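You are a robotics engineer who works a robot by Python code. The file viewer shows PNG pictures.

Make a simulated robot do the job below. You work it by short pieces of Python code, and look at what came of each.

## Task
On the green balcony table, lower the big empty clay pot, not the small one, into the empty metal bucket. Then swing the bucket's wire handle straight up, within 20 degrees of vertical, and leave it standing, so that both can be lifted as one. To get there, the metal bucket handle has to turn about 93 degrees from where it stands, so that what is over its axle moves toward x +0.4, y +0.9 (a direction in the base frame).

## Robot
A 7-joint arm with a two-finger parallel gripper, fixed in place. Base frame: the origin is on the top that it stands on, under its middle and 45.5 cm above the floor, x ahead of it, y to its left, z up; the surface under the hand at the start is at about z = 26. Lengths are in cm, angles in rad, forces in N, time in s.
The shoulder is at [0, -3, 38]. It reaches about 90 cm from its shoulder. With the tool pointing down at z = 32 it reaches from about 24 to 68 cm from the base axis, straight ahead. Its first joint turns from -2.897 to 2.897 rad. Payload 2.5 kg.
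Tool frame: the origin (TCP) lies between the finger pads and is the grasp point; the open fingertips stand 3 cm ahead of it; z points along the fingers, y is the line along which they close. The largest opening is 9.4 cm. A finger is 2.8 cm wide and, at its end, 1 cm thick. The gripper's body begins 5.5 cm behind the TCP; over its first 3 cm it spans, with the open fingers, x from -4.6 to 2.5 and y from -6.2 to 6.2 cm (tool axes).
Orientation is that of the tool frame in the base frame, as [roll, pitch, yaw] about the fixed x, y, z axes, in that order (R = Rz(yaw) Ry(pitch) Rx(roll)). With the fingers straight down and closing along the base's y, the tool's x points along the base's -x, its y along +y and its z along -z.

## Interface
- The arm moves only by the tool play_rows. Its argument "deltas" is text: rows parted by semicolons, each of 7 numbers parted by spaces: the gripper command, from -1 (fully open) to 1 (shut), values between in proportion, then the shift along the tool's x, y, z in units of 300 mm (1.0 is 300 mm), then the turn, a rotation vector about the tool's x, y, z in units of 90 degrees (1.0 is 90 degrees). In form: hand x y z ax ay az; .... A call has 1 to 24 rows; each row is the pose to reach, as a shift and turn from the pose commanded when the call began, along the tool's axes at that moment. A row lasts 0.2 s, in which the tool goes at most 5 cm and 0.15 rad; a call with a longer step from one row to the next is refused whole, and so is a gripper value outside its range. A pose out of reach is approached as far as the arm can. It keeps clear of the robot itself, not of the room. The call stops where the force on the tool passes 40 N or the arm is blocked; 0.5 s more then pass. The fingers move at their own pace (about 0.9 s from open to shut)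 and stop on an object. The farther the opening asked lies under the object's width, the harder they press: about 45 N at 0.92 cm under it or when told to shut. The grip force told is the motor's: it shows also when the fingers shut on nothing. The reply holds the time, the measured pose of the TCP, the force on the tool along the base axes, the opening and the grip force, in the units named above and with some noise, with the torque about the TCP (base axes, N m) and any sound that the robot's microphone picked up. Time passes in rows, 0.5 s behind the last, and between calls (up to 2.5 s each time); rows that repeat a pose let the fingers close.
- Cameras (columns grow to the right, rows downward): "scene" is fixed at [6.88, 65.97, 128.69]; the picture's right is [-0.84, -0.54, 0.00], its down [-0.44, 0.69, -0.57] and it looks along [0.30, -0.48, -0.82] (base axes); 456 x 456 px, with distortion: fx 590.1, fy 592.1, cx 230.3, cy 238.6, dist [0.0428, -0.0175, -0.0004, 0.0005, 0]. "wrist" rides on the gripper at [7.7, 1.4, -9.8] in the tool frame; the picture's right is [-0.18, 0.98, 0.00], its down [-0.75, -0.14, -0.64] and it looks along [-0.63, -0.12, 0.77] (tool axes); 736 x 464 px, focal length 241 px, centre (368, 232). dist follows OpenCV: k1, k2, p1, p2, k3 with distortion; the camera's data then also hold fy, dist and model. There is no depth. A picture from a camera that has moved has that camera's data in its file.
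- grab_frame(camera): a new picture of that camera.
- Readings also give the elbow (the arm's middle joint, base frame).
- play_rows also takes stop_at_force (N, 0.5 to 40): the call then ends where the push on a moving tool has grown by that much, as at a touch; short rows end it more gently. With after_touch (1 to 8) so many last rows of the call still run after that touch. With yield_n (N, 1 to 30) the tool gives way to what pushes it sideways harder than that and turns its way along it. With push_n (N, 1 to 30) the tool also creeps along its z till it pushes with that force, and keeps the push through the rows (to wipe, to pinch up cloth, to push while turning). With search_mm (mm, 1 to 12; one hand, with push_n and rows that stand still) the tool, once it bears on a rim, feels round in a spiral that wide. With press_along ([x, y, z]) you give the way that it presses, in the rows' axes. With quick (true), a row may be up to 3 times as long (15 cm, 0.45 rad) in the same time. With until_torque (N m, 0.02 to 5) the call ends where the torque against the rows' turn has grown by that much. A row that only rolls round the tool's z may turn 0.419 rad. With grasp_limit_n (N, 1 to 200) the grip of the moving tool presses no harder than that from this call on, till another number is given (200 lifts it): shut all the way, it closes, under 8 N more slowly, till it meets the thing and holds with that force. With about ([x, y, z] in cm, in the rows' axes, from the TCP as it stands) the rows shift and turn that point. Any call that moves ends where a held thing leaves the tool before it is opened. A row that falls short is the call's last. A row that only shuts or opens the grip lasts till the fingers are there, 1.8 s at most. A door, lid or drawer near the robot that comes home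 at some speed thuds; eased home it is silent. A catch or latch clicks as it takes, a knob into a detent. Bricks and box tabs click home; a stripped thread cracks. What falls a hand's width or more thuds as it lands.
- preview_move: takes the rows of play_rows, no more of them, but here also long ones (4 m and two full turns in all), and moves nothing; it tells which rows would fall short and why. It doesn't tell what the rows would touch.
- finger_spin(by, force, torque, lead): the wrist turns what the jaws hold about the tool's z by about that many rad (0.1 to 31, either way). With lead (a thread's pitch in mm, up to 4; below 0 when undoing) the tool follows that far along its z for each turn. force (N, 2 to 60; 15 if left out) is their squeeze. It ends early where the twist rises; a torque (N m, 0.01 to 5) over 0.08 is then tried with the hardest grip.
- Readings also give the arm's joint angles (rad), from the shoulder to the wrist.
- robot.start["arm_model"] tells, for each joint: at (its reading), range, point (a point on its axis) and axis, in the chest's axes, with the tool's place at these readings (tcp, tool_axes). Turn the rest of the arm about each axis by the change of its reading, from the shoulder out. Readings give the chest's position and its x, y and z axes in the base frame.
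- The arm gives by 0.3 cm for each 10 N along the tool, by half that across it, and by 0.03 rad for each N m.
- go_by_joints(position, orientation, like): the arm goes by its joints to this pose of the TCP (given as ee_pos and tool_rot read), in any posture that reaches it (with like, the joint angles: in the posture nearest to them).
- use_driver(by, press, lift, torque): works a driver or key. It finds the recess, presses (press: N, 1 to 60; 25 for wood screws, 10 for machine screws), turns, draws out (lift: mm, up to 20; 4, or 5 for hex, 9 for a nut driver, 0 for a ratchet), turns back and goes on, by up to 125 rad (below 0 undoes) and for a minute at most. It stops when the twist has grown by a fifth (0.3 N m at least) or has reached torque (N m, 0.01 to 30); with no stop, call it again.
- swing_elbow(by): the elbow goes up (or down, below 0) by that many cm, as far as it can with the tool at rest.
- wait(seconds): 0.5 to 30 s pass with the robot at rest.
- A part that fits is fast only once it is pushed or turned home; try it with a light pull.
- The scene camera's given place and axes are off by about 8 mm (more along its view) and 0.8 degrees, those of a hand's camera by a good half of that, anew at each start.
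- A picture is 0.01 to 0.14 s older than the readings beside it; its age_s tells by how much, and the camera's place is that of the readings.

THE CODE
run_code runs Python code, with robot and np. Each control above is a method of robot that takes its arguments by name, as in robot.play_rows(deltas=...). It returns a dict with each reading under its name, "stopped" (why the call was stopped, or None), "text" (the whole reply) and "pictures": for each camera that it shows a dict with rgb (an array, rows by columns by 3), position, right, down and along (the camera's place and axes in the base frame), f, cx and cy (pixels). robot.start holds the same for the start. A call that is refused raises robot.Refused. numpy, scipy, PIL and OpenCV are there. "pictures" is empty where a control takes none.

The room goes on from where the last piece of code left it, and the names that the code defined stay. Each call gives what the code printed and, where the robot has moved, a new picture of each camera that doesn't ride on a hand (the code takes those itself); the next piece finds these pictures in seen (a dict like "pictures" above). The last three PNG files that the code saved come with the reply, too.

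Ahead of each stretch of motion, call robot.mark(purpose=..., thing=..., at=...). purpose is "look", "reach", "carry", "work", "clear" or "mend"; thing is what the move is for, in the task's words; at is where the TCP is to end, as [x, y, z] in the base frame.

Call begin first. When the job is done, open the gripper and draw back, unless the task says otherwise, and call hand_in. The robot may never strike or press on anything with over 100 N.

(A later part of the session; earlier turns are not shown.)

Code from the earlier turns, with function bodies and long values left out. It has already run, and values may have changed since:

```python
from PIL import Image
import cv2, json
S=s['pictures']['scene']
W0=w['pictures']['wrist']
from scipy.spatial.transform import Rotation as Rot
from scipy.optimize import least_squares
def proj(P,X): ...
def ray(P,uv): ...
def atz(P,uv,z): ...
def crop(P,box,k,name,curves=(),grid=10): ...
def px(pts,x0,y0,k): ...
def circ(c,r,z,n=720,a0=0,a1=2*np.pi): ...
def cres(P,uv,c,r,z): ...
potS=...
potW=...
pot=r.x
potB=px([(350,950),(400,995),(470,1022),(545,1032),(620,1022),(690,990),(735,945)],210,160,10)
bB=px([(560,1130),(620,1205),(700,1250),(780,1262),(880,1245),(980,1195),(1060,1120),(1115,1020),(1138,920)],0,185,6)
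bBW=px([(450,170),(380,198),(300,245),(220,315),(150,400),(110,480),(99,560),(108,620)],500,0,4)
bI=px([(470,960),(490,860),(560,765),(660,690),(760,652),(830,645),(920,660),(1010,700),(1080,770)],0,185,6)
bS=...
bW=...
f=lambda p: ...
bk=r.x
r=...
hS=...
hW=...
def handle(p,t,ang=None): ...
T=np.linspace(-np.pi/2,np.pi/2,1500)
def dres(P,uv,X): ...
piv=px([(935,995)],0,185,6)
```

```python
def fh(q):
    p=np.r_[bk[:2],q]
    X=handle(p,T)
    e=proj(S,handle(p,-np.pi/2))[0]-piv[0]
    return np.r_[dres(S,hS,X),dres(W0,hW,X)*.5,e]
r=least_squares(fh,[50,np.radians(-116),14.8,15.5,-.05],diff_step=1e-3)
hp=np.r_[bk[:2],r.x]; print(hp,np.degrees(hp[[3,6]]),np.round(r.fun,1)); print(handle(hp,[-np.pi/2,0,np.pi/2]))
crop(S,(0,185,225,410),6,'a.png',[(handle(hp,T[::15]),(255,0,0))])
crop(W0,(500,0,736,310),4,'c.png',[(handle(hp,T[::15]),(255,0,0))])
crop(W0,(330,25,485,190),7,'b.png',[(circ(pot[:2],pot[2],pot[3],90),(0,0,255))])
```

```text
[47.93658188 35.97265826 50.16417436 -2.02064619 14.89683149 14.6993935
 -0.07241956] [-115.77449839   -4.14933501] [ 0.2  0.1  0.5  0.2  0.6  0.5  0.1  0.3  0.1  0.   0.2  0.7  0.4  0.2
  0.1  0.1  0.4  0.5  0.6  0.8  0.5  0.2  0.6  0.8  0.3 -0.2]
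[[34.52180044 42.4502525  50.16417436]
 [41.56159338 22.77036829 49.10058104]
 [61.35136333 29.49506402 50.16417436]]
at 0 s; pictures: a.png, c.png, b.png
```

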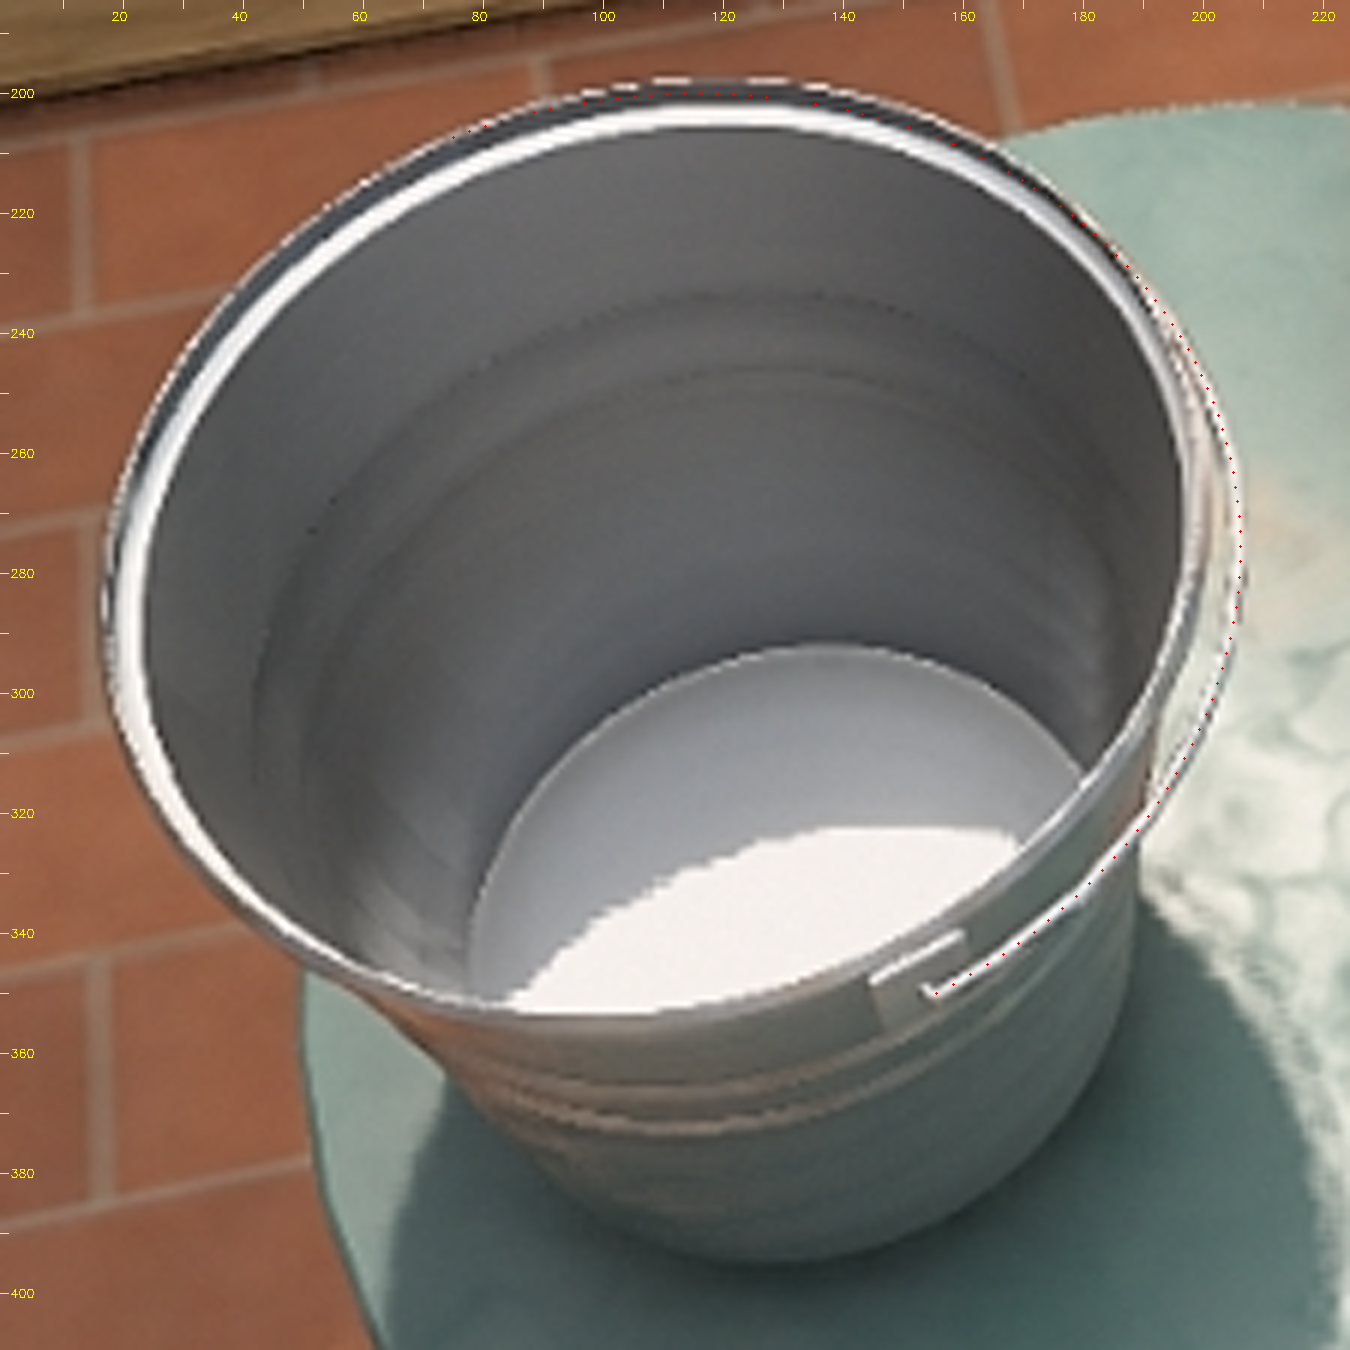

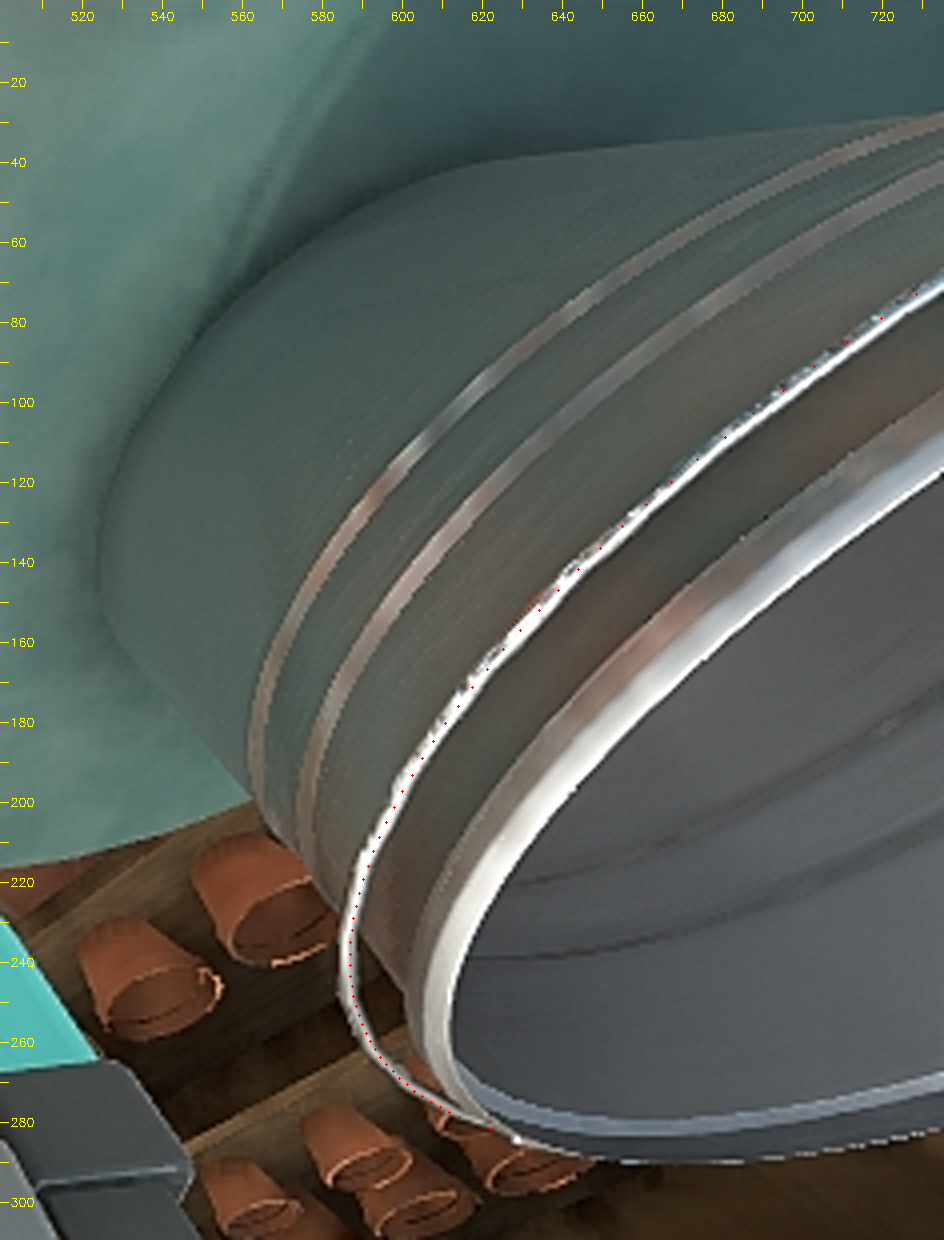

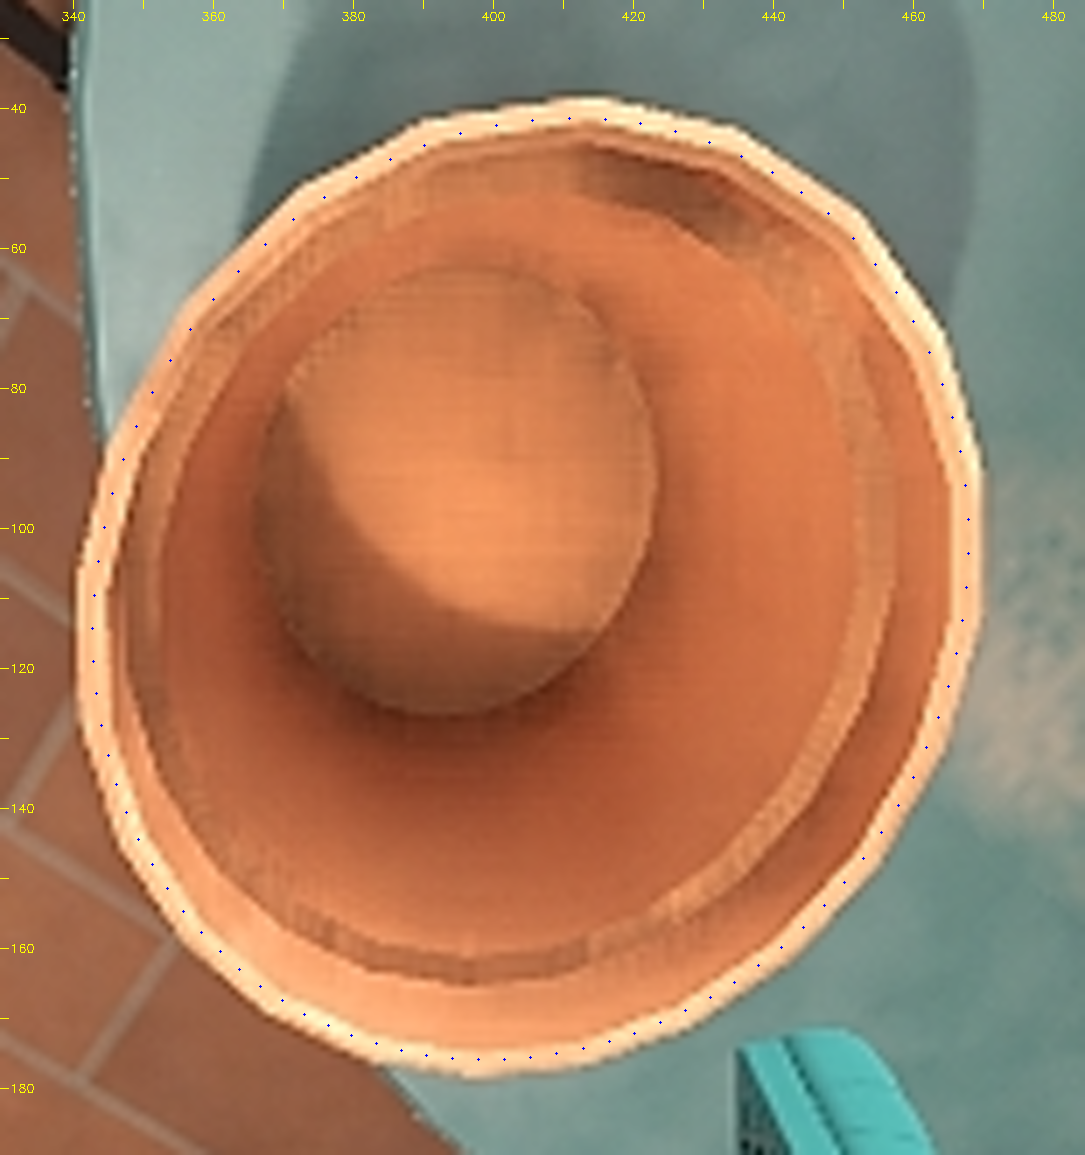

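```python
# inner step outer edge / inner edge
soW=px([(470,985),(590,962),(690,915),(780,845),(845,740),(885,620),(895,520),(882,400),(370,968),(270,915),(190,820),(140,710),(125,600),(580,143),(440,162)],330,25,7)
soS=px([(545,232),(660,245),(760,290),(850,365),(420,248),(320,300),(240,385)],210,160,10)
siW=px([(470,955),(580,937),(680,890),(760,815),(820,715),(852,600),(855,480),(830,370),(770,275),(680,220),(560,195),(450,205),(340,250),(250,335),(190,450),(160,600),(175,730),(225,835),(300,905),(390,945)],330,25,7)
siS=px([(545,258),(650,275),(750,320),(830,395),(875,480),(430,275),(330,325),(255,410)],210,160,10)
for a,b in ((soS,soW),(siS,siW)):
    r=least_squares(lambda p: np.r_[cres(S,a,pot[:2],p[0],p[1]),cres(W0,b,pot[:2],p[0],p[1])],[7,36]);print(r.x,np.std(r.fun))
coS=px([(300,750),(400,805),(560,835),(700,815)],210,160,10)
for z in (36,36.5,37): print(z,cres(S,coS,pot[:2],0,z))
# gripper geometry in tool frame from the wrist camera
st=robot.start
def Rof(r): return Rot.from_euler('xyz',r['tool_rot']).as_matrix()
R0=Rof(st); p0=np.array(st['ee_pos'])
def tool_at(P,uv,axis,val,p,R):
    d=ray(P,uv)@R; o=(P['position']-p)@R
    return o+d*((val-o[axis])/d[:,axis:axis+1])
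print('rail front corners',tool_at(W0,px([(385,640),(1003,570)],0,0,2),2,-5.5,p0,R0))
print('rail back corners',tool_at(W0,px([(310,772),(1075,712)],0,0,2),0,2.5,p0,R0))
print('tips',tool_at(W0,px([(555,402),(589,465),(872,349),(871,420),(903,345),(530,406)],0,0,2),2,3,p0,R0))
def box(x0,x1,y0,y1,z0,z1,n=25):
    t=np.linspace(0,1,n)[:,None];out=[]
    C=np.array([[x,y,z] for x in (x0,x1) for y in (y0,y1) for z in (z0,z1)])
    for i in range(8):
        for j in range(i):
            if bin(i^j).count('1')==1: out.append(C[i]*t+C[j]*(1-t))
    return np.vstack(out)
tw=lambda X,p,R: X@R.T+p
crop(S,(250,0,380,150),9,'a.png',[(tw(box(-4.6,2.5,-6.2,6.2,-8.5,-5.5),p0,R0),(255,0,0)),(tw(box(-1.4,1.4,4.7,5.7,0,3,8),p0,R0),(0,0,255)),(tw(box(-1.4,1.4,-5.7,-4.7,0,3,8),p0,R0),(0,0,255)),(tw(box(7.6,7.8,1.3,1.5,-9.9,-9.7,3),p0,R0),(255,255,0))])
```

```text
[ 6.99591927 36.53815982] 0.05409281597625434
[ 6.45254831 36.30979863] 0.06420224331792186
36 [7.33924891 7.32883626 7.31670832 7.32402044]
36.5 [7.60375685 7.64740869 7.65525013 7.62699302]
37 [7.87482233 7.96794664 7.99390806 7.93332758]
rail front corners [[ 1.38629706 -5.67945367 -5.5       ]
 [ 1.44262684  4.26821311 -5.5       ]]
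rail back corners [[ 2.5        -4.32519609 -7.89734028]
 [ 2.5         3.78850427 -7.87268288]]
tips [[ 0.65822416 -5.56964018  3.        ]
 [-1.97513322 -5.49742149  3.        ]
 [ 0.65830179  4.2011101   3.        ]
 [-1.85965084  4.14970261  3.        ]
 [ 0.62079383  5.07769393  3.        ]
 [ 0.6644704  -6.40690724  3.        ]]
at 0 s; pictures: a.png
```

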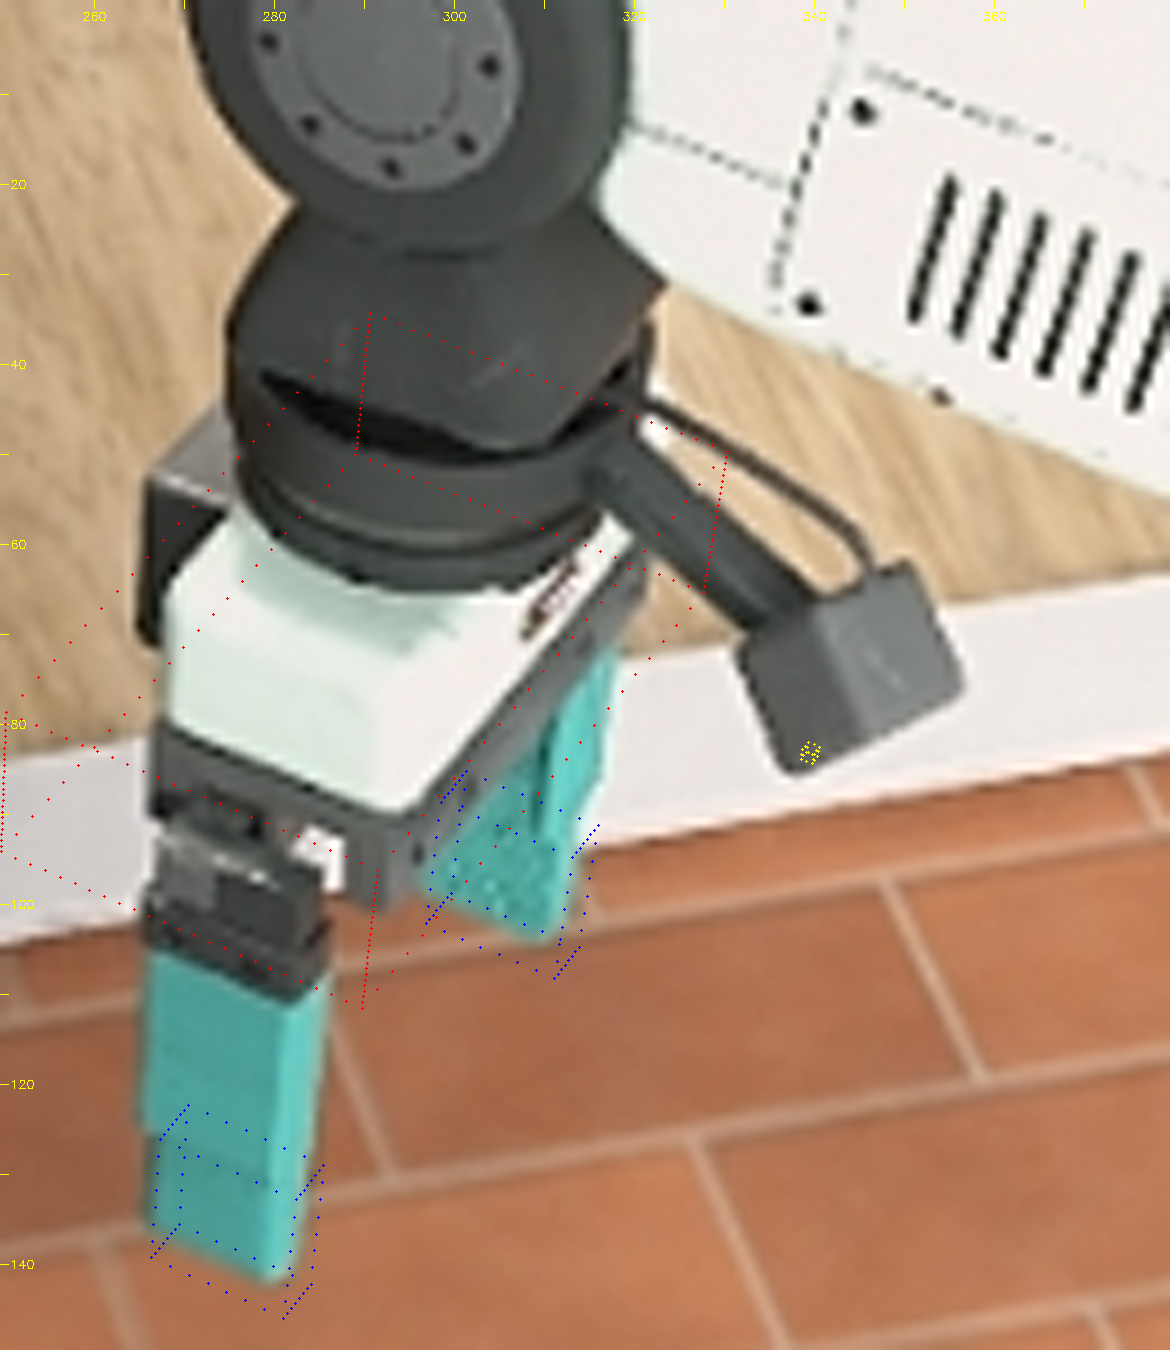

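```python
crop(W0,(160,185,320,345),8,'a.png')
crop(W0,(410,160,570,320),8,'b.png')
crop(W0,(140,260,580,410),3,'c.png')
```

```text
at 0 s; pictures: a.png, b.png, c.png
```

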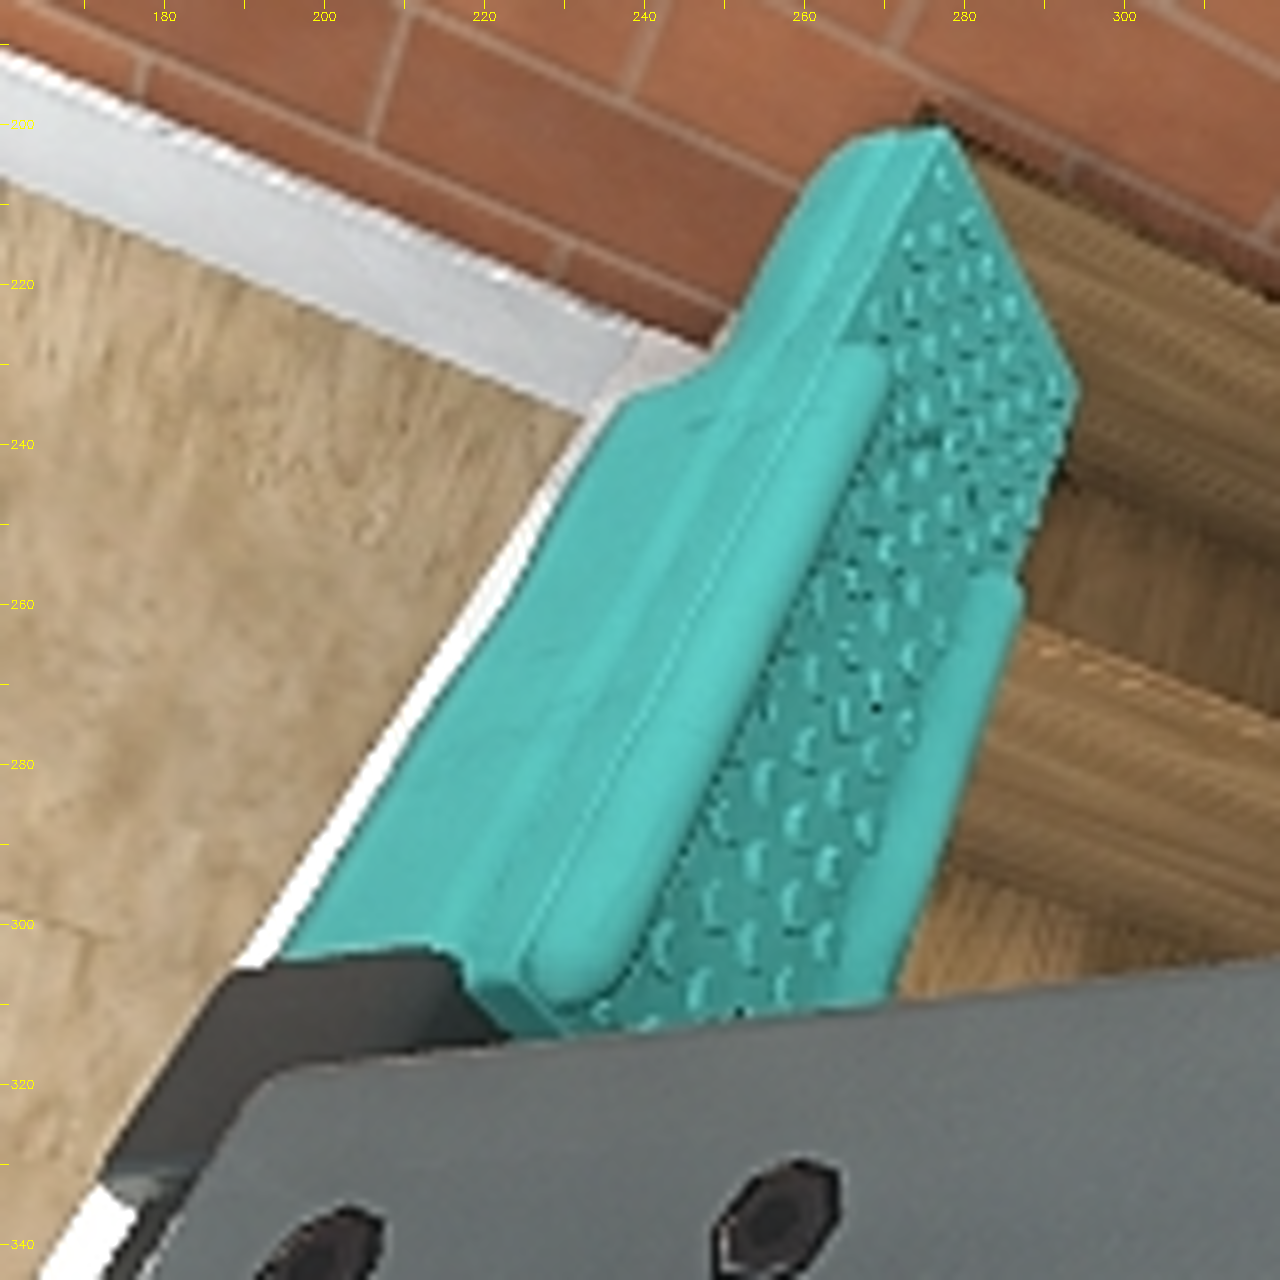

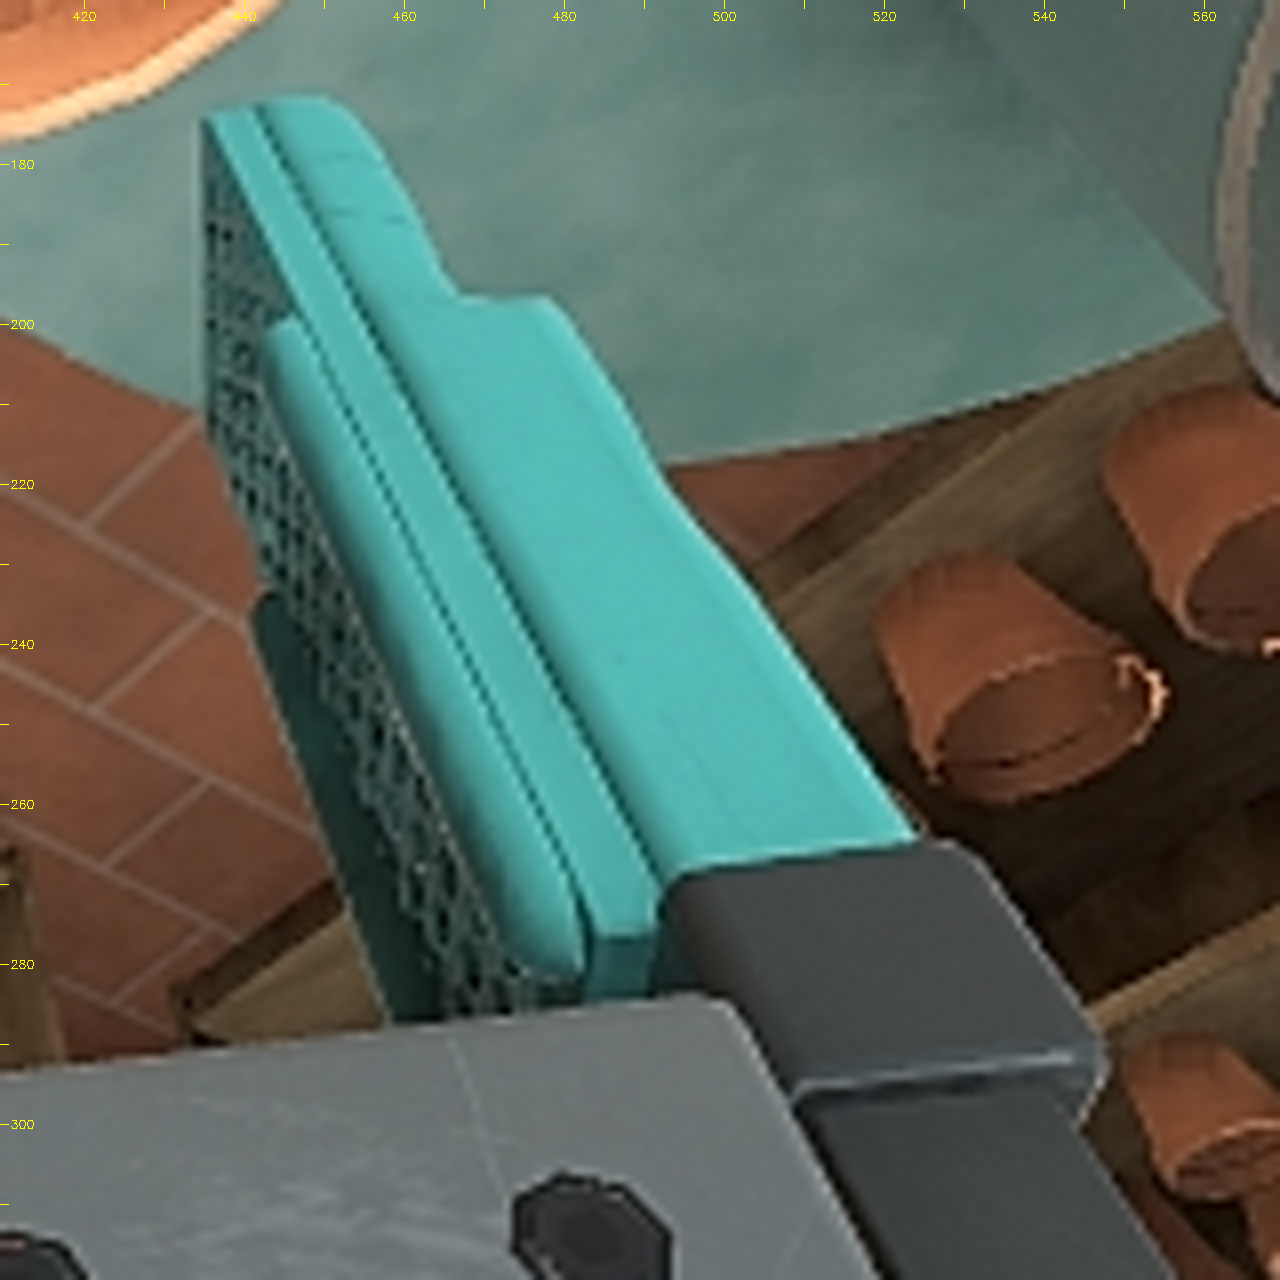

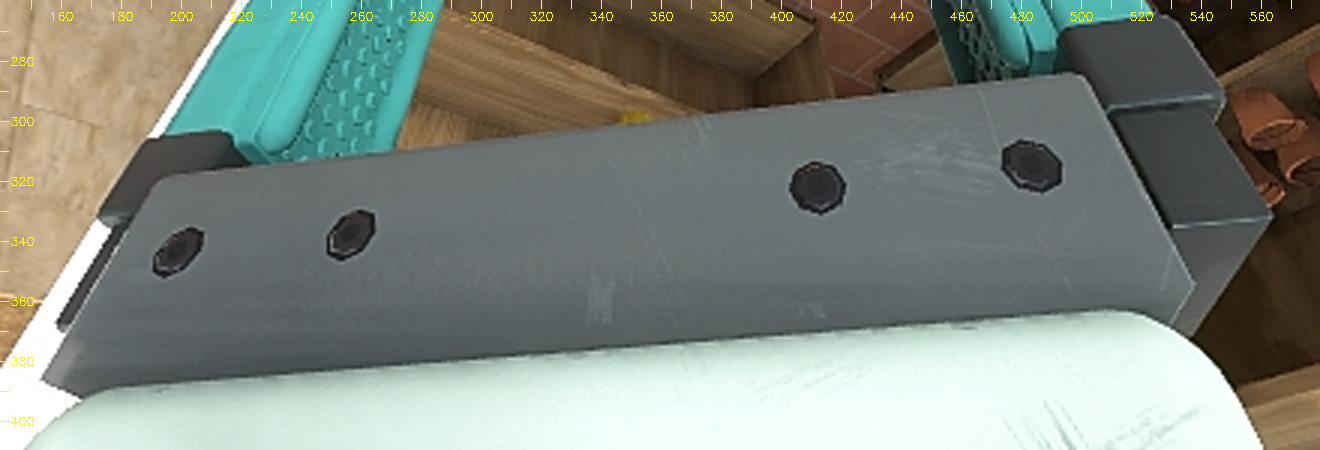

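```python
A=lambda p:px(p,160,185,8); B=lambda p:px(p,410,160,8); Cc=lambda p:px(p,140,260,3)
Wt=dict(position=(W0['position']-p0)@R0,right=W0['right']@R0,down=W0['down']@R0,along=W0['along']@R0,f=W0['f'],cx=W0['cx'],cy=W0['cy'])
print(Wt)
Wt['position']=np.array([7.7,1.44,-9.8])
def corr(P,d):
    M=np.c_[P['right'],P['down'],P['along']]
    M2=M@Rot.from_rotvec(d[3:6]).as_matrix()
    Q=dict(P);Q['position']=P['position']+M@d[:3];Q['right'],Q['down'],Q['along']=M2.T
    return Q
obs=np.vstack([A([(946,130),(1080,388)]),B([(203,118),(205,425)]),A([(520,982)]),B([(595,935)]),Cc([(178,252),(351,235),(818,188),(1032,166)])])
def gpts(g):
    hw,yy,zt,zb,xs,zs,y1,y2=g
    return np.array([[hw,-yy,zt],[-hw,-yy,zt],[hw,yy,zt],[-hw,yy,zt],[hw,-yy,zb],[hw,yy,zb],[xs,-y2,zs],[xs,-y1,zs],[xs,y1,zs],[xs,y2,zs]])
obsS=px([(543,945),(420,893)],250,0,9); obsS2=px([(275,1285),(146,1225)],250,0,9)
p0t=W0['position']-R0@Wt['position']
def F(v,extra=None):
    dw,ds,g,po,b,h,bb=v[:6],v[6:12],v[12:20],v[20:24],v[24:28],v[28:33],v[33:36]
    Wc,Sc=corr(W0,dw),corr(S,ds)
    res=[dw[:3]/.45,dw[3:]/.008,ds[:3]/[.8,.8,1.4],ds[3:]/.014]
    res.append((proj(corr(Wt,dw),gpts(g))-obs).ravel()/.6)
    res.append([(g[0]-1.4)/.08,(g[1]-4.75)/.15,(g[2]-3)/.1,(g[4]-2.45)/.2])
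    res.append((proj(Sc,tw(gpts(g)[:2],p0t,R0))-obsS).ravel()/.8)
    res.append((proj(Sc,tw(np.array([[1.35,g[1]+.9,2.9],[-1.35,g[1]+.9,2.9]]),p0t,R0))-obsS2).ravel()/1.)
    res+= [cres(Sc,potS,po[:2],po[2],po[3])/.1,cres(Wc,potW,po[:2],po[2],po[3])/.1]
    res+= [cres(Sc,bS,b[:2],b[2],b[3])/.12,cres(Wc,bW,b[:2],b[2],b[3])/.15]
    res+= [cres(Sc,bB[1:],b[:2],bb[0],bb[1])/.2,cres(Wc,bBW,b[:2],bb[0],bb[1])/.2,cres(Sc,potB,po[:2],bb[2],bb[1])/.15,[(bb[1]-26)/.5]]
    p=np.r_[b[:2],h];X=handle(p,T)
    res+=[sres(Sc,hS,X)/.5,sres(Wc,hW,X)/1.,(proj(Sc,handle(p,-np.pi/2))[0]-piv[0])/.7,[(h[4]+.052)/.015]]
    if extra: res+=extra(v)
    return np.concatenate([np.ravel(x) for x in res])
def sres(P,uv,X):
    q=proj(P,X); i=np.argmin(np.linalg.norm(q[None]-uv[:,None],axis=2),axis=1); i=np.clip(i,1,len(q)-2)
    t=q[i+1]-q[i-1];t/=np.linalg.norm(t,axis=1)[:,None]; d=uv-q[i]
    return d[:,0]*t[:,1]-d[:,1]*t[:,0]
v0=np.r_[np.zeros(12),1.4,4.7,3,-3,2.45,-6.5,1.8,3.7,pot,bk,hp[2:],10.3,26,4.9]
r=least_squares(F,v0); V=r.x
np.set_printoptions(precision=3,suppress=True,linewidth=160)
sd=np.sqrt(np.diag(np.linalg.inv(r.jac.T@r.jac)))
for n,a,b in (('dw',0,6),('ds',6,12),('g',12,20),('pot',20,24),('bk',24,28),('h',28,33),('base',33,36)): print(n,V[a:b],sd[a:b])
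print(r.cost,r.fun[:44])
```

```text
{'position': array([ 7.65893214,  1.55036636, -9.84142889]), 'right': array([-1.84682395e-01,  9.82790657e-01,  3.97771990e-04]), 'down': array([-0.75307411, -0.14126594, -0.64253723]), 'along': array([-0.63139648, -0.11892788,  0.76619864]), 'f': 241.2, 'cx': 368.0, 'cy': 232.0}
dw [ 0.485 -0.677 -0.261 -0.005  0.008  0.003] [0.042 0.073 0.193 0.003 0.003 0.002]
ds [ 0.508  0.046  0.301 -0.004 -0.004  0.004] [0.385 0.342 0.955 0.003 0.004 0.003]
g [ 1.342  4.725  2.956 -4.408  2.433 -6.359  2.134  3.89 ] [0.025 0.063 0.091 0.122 0.064 0.14  0.038 0.067]
pot [38.274  4.133  7.325 39.433] [0.1   0.073 0.072 0.228]
bk [47.363 36.316 13.593 51.955] [0.166 0.354 0.134 0.149]
h [50.172 -2.026 14.636 14.53  -0.059] [0.186 0.008 0.152 0.152 0.008]
base [10.191 26.057  5.163] [0.171 0.35  0.173]
23.800243263901955 [ 1.078 -1.504 -0.579 -0.635  0.982  0.33   0.635  0.058  0.215 -0.317 -0.299  0.311  0.693 -0.356  0.272  0.545  0.471 -0.058  0.365 -0.732 -0.492 -0.183
 -0.437  0.141 -0.05   0.22   0.051 -0.062  0.031 -0.178 -0.052  0.033 -0.721 -0.166 -0.44  -0.086 -0.122 -0.548 -0.253 -0.541 -0.369 -0.533 -0.307 -0.284]
at 0 s; pictures: none, as the robot has not moved
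```

```python
from scipy.spatial.transform import Slerp
RD=np.diag([-1.,1,-1])
cmd=dict(p=np.array([37.49,-0.96,60.33]),R=RD.copy())
G=lambda o: float(np.clip(1-2*o/9.4,-1,1))
def rows(poses):
    out=[]
    for p,R,g in poses:
        d=cmd['R'].T@(np.array(p)-cmd['p'])/30; rv=Rot.from_matrix(cmd['R'].T@R).as_rotvec()/(np.pi/2)
        out.append(' '.join('%.5f'%x for x in [g,*d,*rv]))
    return '; '.join(out)
def show(r): print({k:r.get(k) for k in ('stopped','time_s','ee_pos','tool_rot','force','torque','opening','grip_force','joint angles','elbow')})
def play(poses,**kw):
    r=robot.play_rows(deltas=rows(poses),**kw)
    if r['stopped'] or 'yield_n' in kw: cmd['p']=np.array(r['ee_pos']);cmd['R']=Rof(r)
    else: cmd['p']=np.array(poses[-1][0],float);cmd['R']=poses[-1][1]
    print(r['text']);print('cmd',cmd['p']); return r
def ease(n): 
    t=np.arange(1,n+1)/n; return .5*(t*t*(3-2*t))+.5*t
def line(p,R,g,n,pa=None,Ra=None):
    pa=cmd['p'] if pa is None else np.array(pa); Ra=cmd['R'] if Ra is None else Ra
    sl=Slerp([0,1],Rot.from_matrix([Ra,R]))
    return [(pa+(np.array(p)-pa)*s,sl(min(s,1)).as_matrix(),g) for s in ease(n)]
def wrist(): return robot.grab_frame(camera='wrist')['pictures']['wrist']
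def scene(): return robot.grab_frame(camera='scene')['pictures']['scene']
pot=V[20:24];bk=V[24:28]
gp=np.array([pot[0],pot[1]-pot[2]+.05,pot[3]+.6])
print(robot.preview_move(deltas=rows([(gp,RD,0),([38.3,-3.2,70],RD,0),([47.4,31.3,70],RD,0),([47.4,31.3,40],RD,0)]))['text'])
robot.mark(purpose='reach',thing='big clay pot',at=gp.tolist())
r1=play(line(gp+[0,0,5],RD,G(3.6),6))
W1=wrist()
crop(corr(W1,V[:6]),(0,0,736,464),2,'w.png',[(circ(pot[:2],pot[2],pot[3],120),(0,0,255))],grid=20)
```

```text
would fall short: row 3, 4 (row 3: joint 6 at its end (1 is at the shoulder); short by 33.4 cm and 0.0 rad; another posture of the arm reaches the last pose)
time_s: 1.9
ee_pos: [38.35, -3.23, 45.11]
tool_rot: [3.141, -0.001, -3.141]
force: [-0.9, -0.3, 0.2]
torque: [0.01, -0.01, -0.01]
opening: 3.59
grip_force: 0.1
joint angles: [-0.014, 0.086, -0.019, 1.864, 0.002, 1.192, -0.007]
elbow: [7.07, -3.09, 73.77]
joints allow a turn about the tool's z of: [2.967, -2.967]
chest position: [-0.1, 0.01, 37.9]
chest axes: [[1.0, 0.0, 0.0], [0.0, 1.0, 0.0], [0.0, 0.0, 1.0]]
cmd [38.274 -3.141 45.033]
at 2 s; pictures: scene, w.png
```

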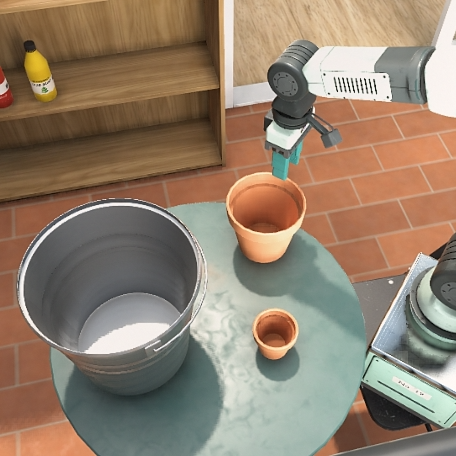

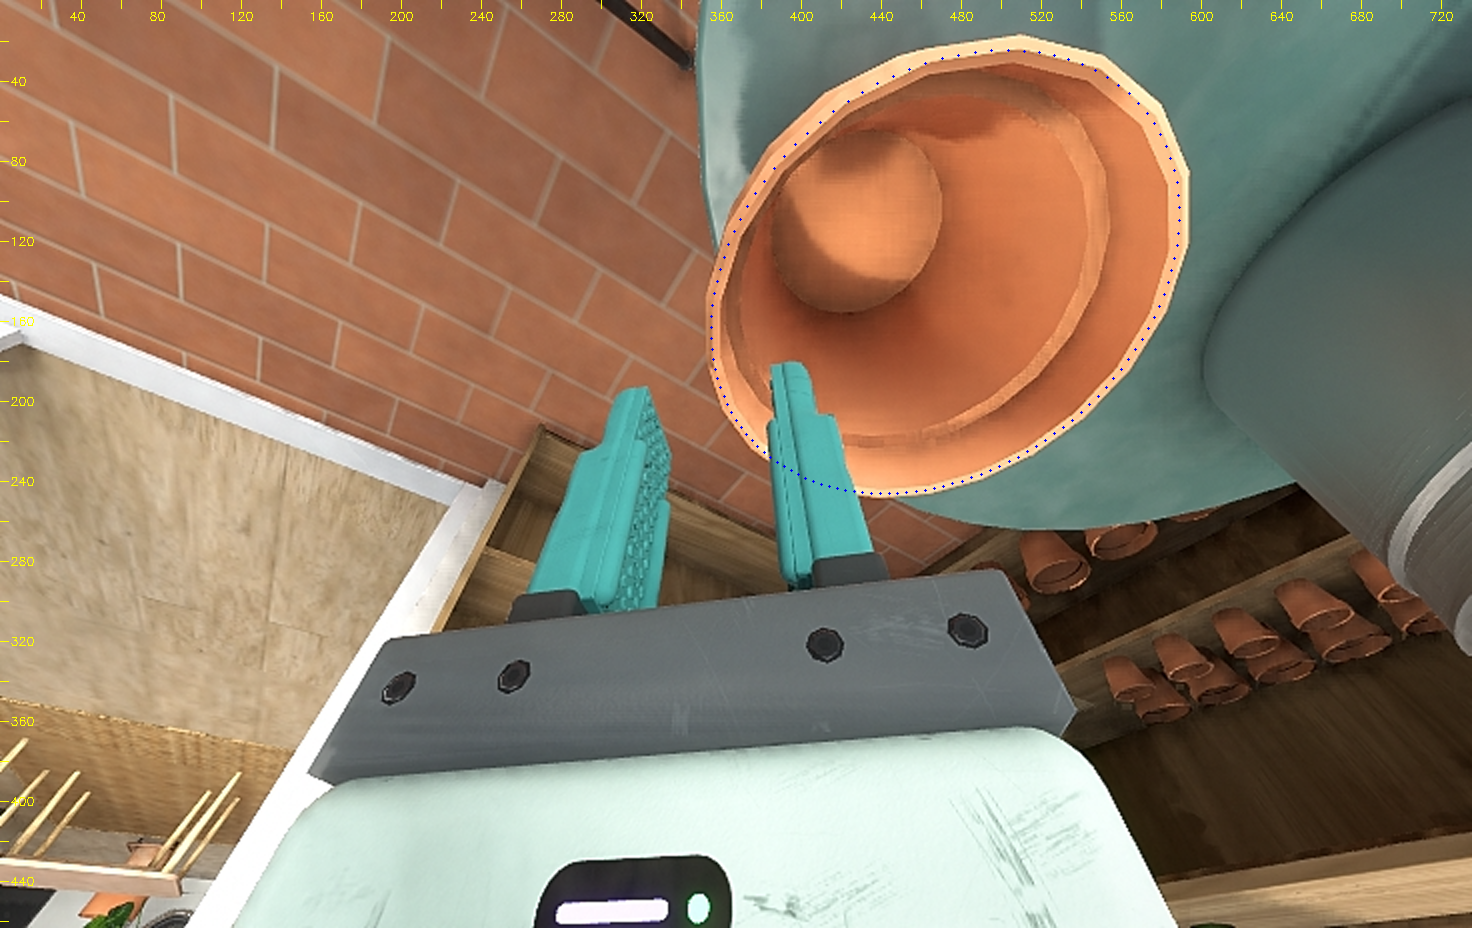

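```python
from scipy.interpolate import PchipInterpolator
am=robot.start['arm_model']; CH=np.array([-0.1,0.01,37.9])
def fk(q):
    R=np.eye(3);t=np.zeros(3);pts=[]
    for i in range(7):
        a=np.array(am['axis'][i]);a=a/np.linalg.norm(a);c=np.array(am['point'][i])
        pts.append(R@c+t+CH)
        Ri=Rot.from_rotvec(a*(q[i]-am['at'][i])).as_matrix()
        t=R@(c-Ri@c)+t;R=R@Ri
    return R@np.array(am['tcp'])+t+CH,R@RD,np.array(pts)
def ik(p,R,q0):
    def f(q):
        a,b,_=fk(q);return np.r_[a-p,Rot.from_matrix(b@R.T).as_rotvec()*30,(q-q0)*.05]
    r=least_squares(f,q0);return r.x,np.linalg.norm(r.fun[:6])
def RT(az,tilt):  # tool y heads to azimuth az; fingers lean toward it by tilt
    return Rot.from_euler('z',az-90,degrees=True).as_matrix()@Rot.from_euler('x',tilt,degrees=True).as_matrix()@RD
potT=np.vstack([circ([0,7.28],r_,z_,36) for r_,z_ in ((7.6,.6),(7.6,3.6),(6.0,9),(5.2,14))])
gripT=np.vstack([box(-2.5,2.5,-4.7,4.7,-11.5,-5.5,6),box(-4.6,-2.5,-2.5,2.5,-11.5,-7,6),box(6,11,-1,4,-13.5,-8,6),circ([0,0],4,-13,24),circ([0,0],6,-18,24),box(-1.4,1.4,-3.2,3.2,-5.5,3,6)])
def bdist(X):
    rr=np.linalg.norm(X[:,:2]-bk[:2],axis=1);z=X[:,2]
    prof=np.vstack([np.linspace([10.1,26],[13.1,50.5],50),[[13.6,51],[13.6,52],[14.0,51.3],[14.8,49.5]]])
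    return np.min(np.hypot(rr[:,None]-prof[:,0],z[:,None]-prof[:,1]))
az=45; u=np.array([np.cos(np.radians(az)),np.sin(np.radians(az)),0]); bc=np.array([bk[0],bk[1],0])
def spline(keys,n,fn):
    K=np.array(keys,float); d=np.diff(K,axis=0)
    L=np.maximum(np.linalg.norm(d[:,:3],axis=1),np.linalg.norm(d[:,3:5],axis=1)*.55); s=np.r_[0,np.cumsum(L)]
    return [fn(k) for k in PchipInterpolator(s/s[-1],K)(ease(n))]
keys=[[*gp,90,0],[*(gp+[0,0,5]),89,0],[37.5,1,57,73,8],[36.3,10,65.5,57,19],[37.5,21,67.3,47,24],[*(bc-11.0*u+[0,0,66]),az,21]]
carry=spline(keys,22,lambda k:(k[:3],RT(k[3],k[4]),1))
keys2=[keys[-1],[*(bc-9.0*u+[0,0,60]),az,12],[*(bc-6.6*u+[0,0,53]),az,2.5],[*(bc-5.5*u+[0,0,47]),az,0],[*(bc-5.3*u+[0,0,42.5]),az,0]]
low=spline(keys2,12,lambda k:(k[:3],RT(k[3],k[4]),1))
q=np.array(r1['joint angles'])
for p,R,g in carry+low+[(bc-5.3*u+[0,0,40],RT(az,0),1)]:
    q,e=ik(p,R,q); print(p,q,round(e,2),'pot',round(bdist(tw(potT,p,R)),1),'grip',round(bdist(tw(gripT,p,R)),1))
print(robot.preview_move(deltas=rows([(gp,RD,1)]+carry[1::2]+low))['text'])
```

```text
[38.274 -3.141 41.318] [-0.014  0.118 -0.019  1.943  0.002  1.081 -0.005] 0.0 pot 13.8 grip 20.6
[38.274 -3.141 42.872] [-0.014  0.103 -0.02   1.911  0.002  1.128  0.   ] 0.0 pot 13.2 grip 20.6
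[38.274 -3.141 44.649] [-0.015  0.089 -0.02   1.871  0.002  1.182  0.009] 0.0 pot 12.3 grip 20.6
[38.253 -3.037 46.632] [-0.016  0.075 -0.02   1.825  0.006  1.241  0.026] 0.0 pot 11.4 grip 20.7
[38.165 -2.599 48.833] [-0.018  0.061 -0.02   1.773  0.022  1.306  0.063] 0.0 pot 10.5 grip 20.9
[38.015 -1.833 51.181] [-0.022  0.047 -0.018  1.718  0.049  1.371  0.122] 0.0 pot 9.6 grip 21.0
[37.819 -0.801 53.579] [-0.027  0.033 -0.014  1.662  0.083  1.43   0.197] 0.0 pot 8.6 grip 20.1
[37.603  0.394 55.912] [-0.034  0.02  -0.008  1.608  0.117  1.479  0.283] 0.0 pot 8.2 grip 19.3
[37.377  1.687 58.122] [-0.043  0.009  0.001  1.556  0.148  1.519  0.369] 0.0 pot 7.0 grip 18.6
[37.05   3.397 60.43 ] [-0.057 -0.005  0.015  1.504  0.182  1.55   0.47 ] 0.0 pot 4.7 grip 18.0
[36.694  5.464 62.623] [-0.075 -0.018  0.035  1.457  0.212  1.564  0.584] 0.0 pot 3.3 grip 17.3
[36.411  7.737 64.411] [-0.099 -0.028  0.062  1.419  0.231  1.559  0.703] 0.0 pot 2.8 grip 16.6
[36.3   10.057 65.517] [-0.125 -0.031  0.094  1.394  0.233  1.537  0.817] 0.0 pot 3.5 grip 15.9
[36.404 12.506 66.181] [-0.156 -0.024  0.13   1.372  0.221  1.505  0.932] 0.0 pot 3.5 grip 15.0
[36.658 15.116 66.725] [-0.192 -0.008  0.168  1.343  0.196  1.471  1.049] 0.0 pot 3.3 grip 14.4
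[36.995 17.702 67.102] [-0.232  0.018  0.203  1.306  0.16   1.443  1.16 ] 0.0 pot 3.1 grip 13.8
[37.358 20.111 67.284] [-0.274  0.053  0.233  1.264  0.118  1.429  1.254] 0.0 pot 3.8 grip 13.1
[37.734 22.254 67.26 ] [-0.316  0.095  0.255  1.216  0.076  1.429  1.329] 0.0 pot 5.0 grip 12.3
[38.201 24.182 67.048] [-0.357  0.142  0.271  1.164  0.034  1.439  1.391] 0.0 pot 6.3 grip 11.5
[38.701 25.887 66.724] [-0.397  0.191  0.28   1.108 -0.003  1.457  1.441] 0.0 pot 7.5 grip 10.9
[39.176 27.346 66.356] [-0.432  0.238  0.285  1.053 -0.033  1.48   1.478] 0.0 pot 8.5 grip 10.4
[39.585 28.538 66.   ] [-0.461  0.281  0.288  1.001 -0.057  1.504  1.502] 0.0 pot 9.1 grip 10.1
[39.863 28.815 64.81 ] [-0.469  0.302  0.287  1.002 -0.066  1.514  1.507] 0.0 pot 8.5 grip 9.0
[40.236 29.188 63.22 ] [-0.479  0.332  0.285  1.002 -0.078  1.527  1.513] 0.0 pot 7.7 grip 7.5
[40.687 29.64  61.31 ] [-0.492  0.37   0.282  1.    -0.091  1.542  1.52 ] 0.0 pot 7.0 grip 5.9
[41.206 30.159 59.165] [-0.506  0.415  0.278  0.992 -0.105  1.561  1.528] 0.0 pot 6.3 grip 4.2
[41.813 30.765 56.874] [-0.524  0.474  0.273  0.964 -0.12   1.594  1.535] 0.0 pot 6.0 grip 3.2
[42.403 31.355 54.494] [-0.539  0.53   0.267  0.942 -0.133  1.617  1.541] 0.0 pot 5.2 grip 3.1
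[42.853 31.805 52.069] [-0.545  0.564  0.264  0.961 -0.139  1.599  1.546] 0.0 pot 4.3 grip 3.3
[43.219 32.171 49.679] [-0.547  0.589  0.261  0.992 -0.144  1.565  1.55 ] 0.0 pot 3.5 grip 3.5
[43.449 32.402 47.434] [-0.546  0.602  0.259  1.039 -0.146  1.517  1.554] 0.0 pot 2.9 grip 3.2
[43.547 32.499 45.433] [-0.542  0.606  0.258  1.094 -0.147  1.459  1.558] 0.0 pot 2.5 grip 1.7
[43.601 32.554 43.758] [-0.54   0.611  0.257  1.138 -0.148  1.411  1.561] 0.0 pot 2.3 grip 0.9
[43.616 32.568 42.5  ] [-0.538  0.614  0.256  1.17  -0.149  1.375  1.563] 0.0 pot 2.1 grip 0.4
[43.616 32.568 40.   ] [-0.535  0.625  0.253  1.23  -0.153  1.305  1.568] 0.0 pot 1.8 grip 0.1
every row is in reach
at 2 s; pictures: scene
```

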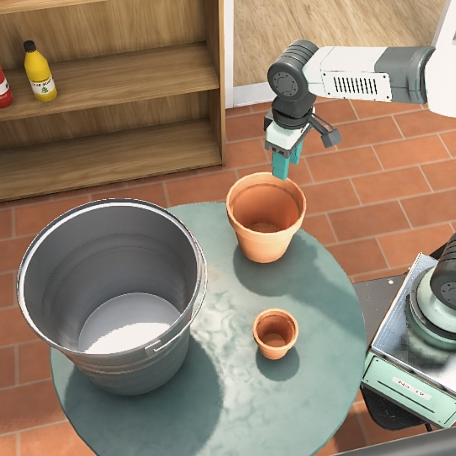

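```python
gp=np.array([38.25,-3.08,39.95])
r2=play(line(gp,RD,G(3.0),4)+[(gp,RD,1)])
W2=wrist();S2=scene()
crop(corr(W2,V[:6]),(0,0,736,464),2,'w.png',[(circ(pot[:2],pot[2],pot[3],120),(0,0,255))],grid=20)
crop(corr(S2,V[6:12]),(210,100,370,280),7,'a.png',[(circ(pot[:2],pot[2],pot[3],120),(0,0,255)),(tw(box(6,11,-1,4,-13.5,-8,20),gp,RD),(255,255,0))])
```

```text
time_s: 3.7
ee_pos: [38.24, -2.93, 40.2]
tool_rot: [3.121, -0.001, -3.139]
force: [0.4, 1.4, 3.5]
torque: [0.84, 0.05, 0.05]
opening: 1.05
grip_force: 44.6
joint angles: [-0.005, 0.131, -0.019, 1.969, 0.028, 1.044, -0.028]
elbow: [8.37, -3.02, 73.87]
joints allow a turn about the tool's z of: [2.967, -2.967]
chest position: [-0.1, 0.01, 37.9]
chest axes: [[1.0, 0.0, 0.0001], [0.0, 1.0, 0.0], [-0.0001, 0.0, 1.0]]
cmd [38.25 -3.08 39.95]
at 4 s; pictures: scene, w.png, a.png
```

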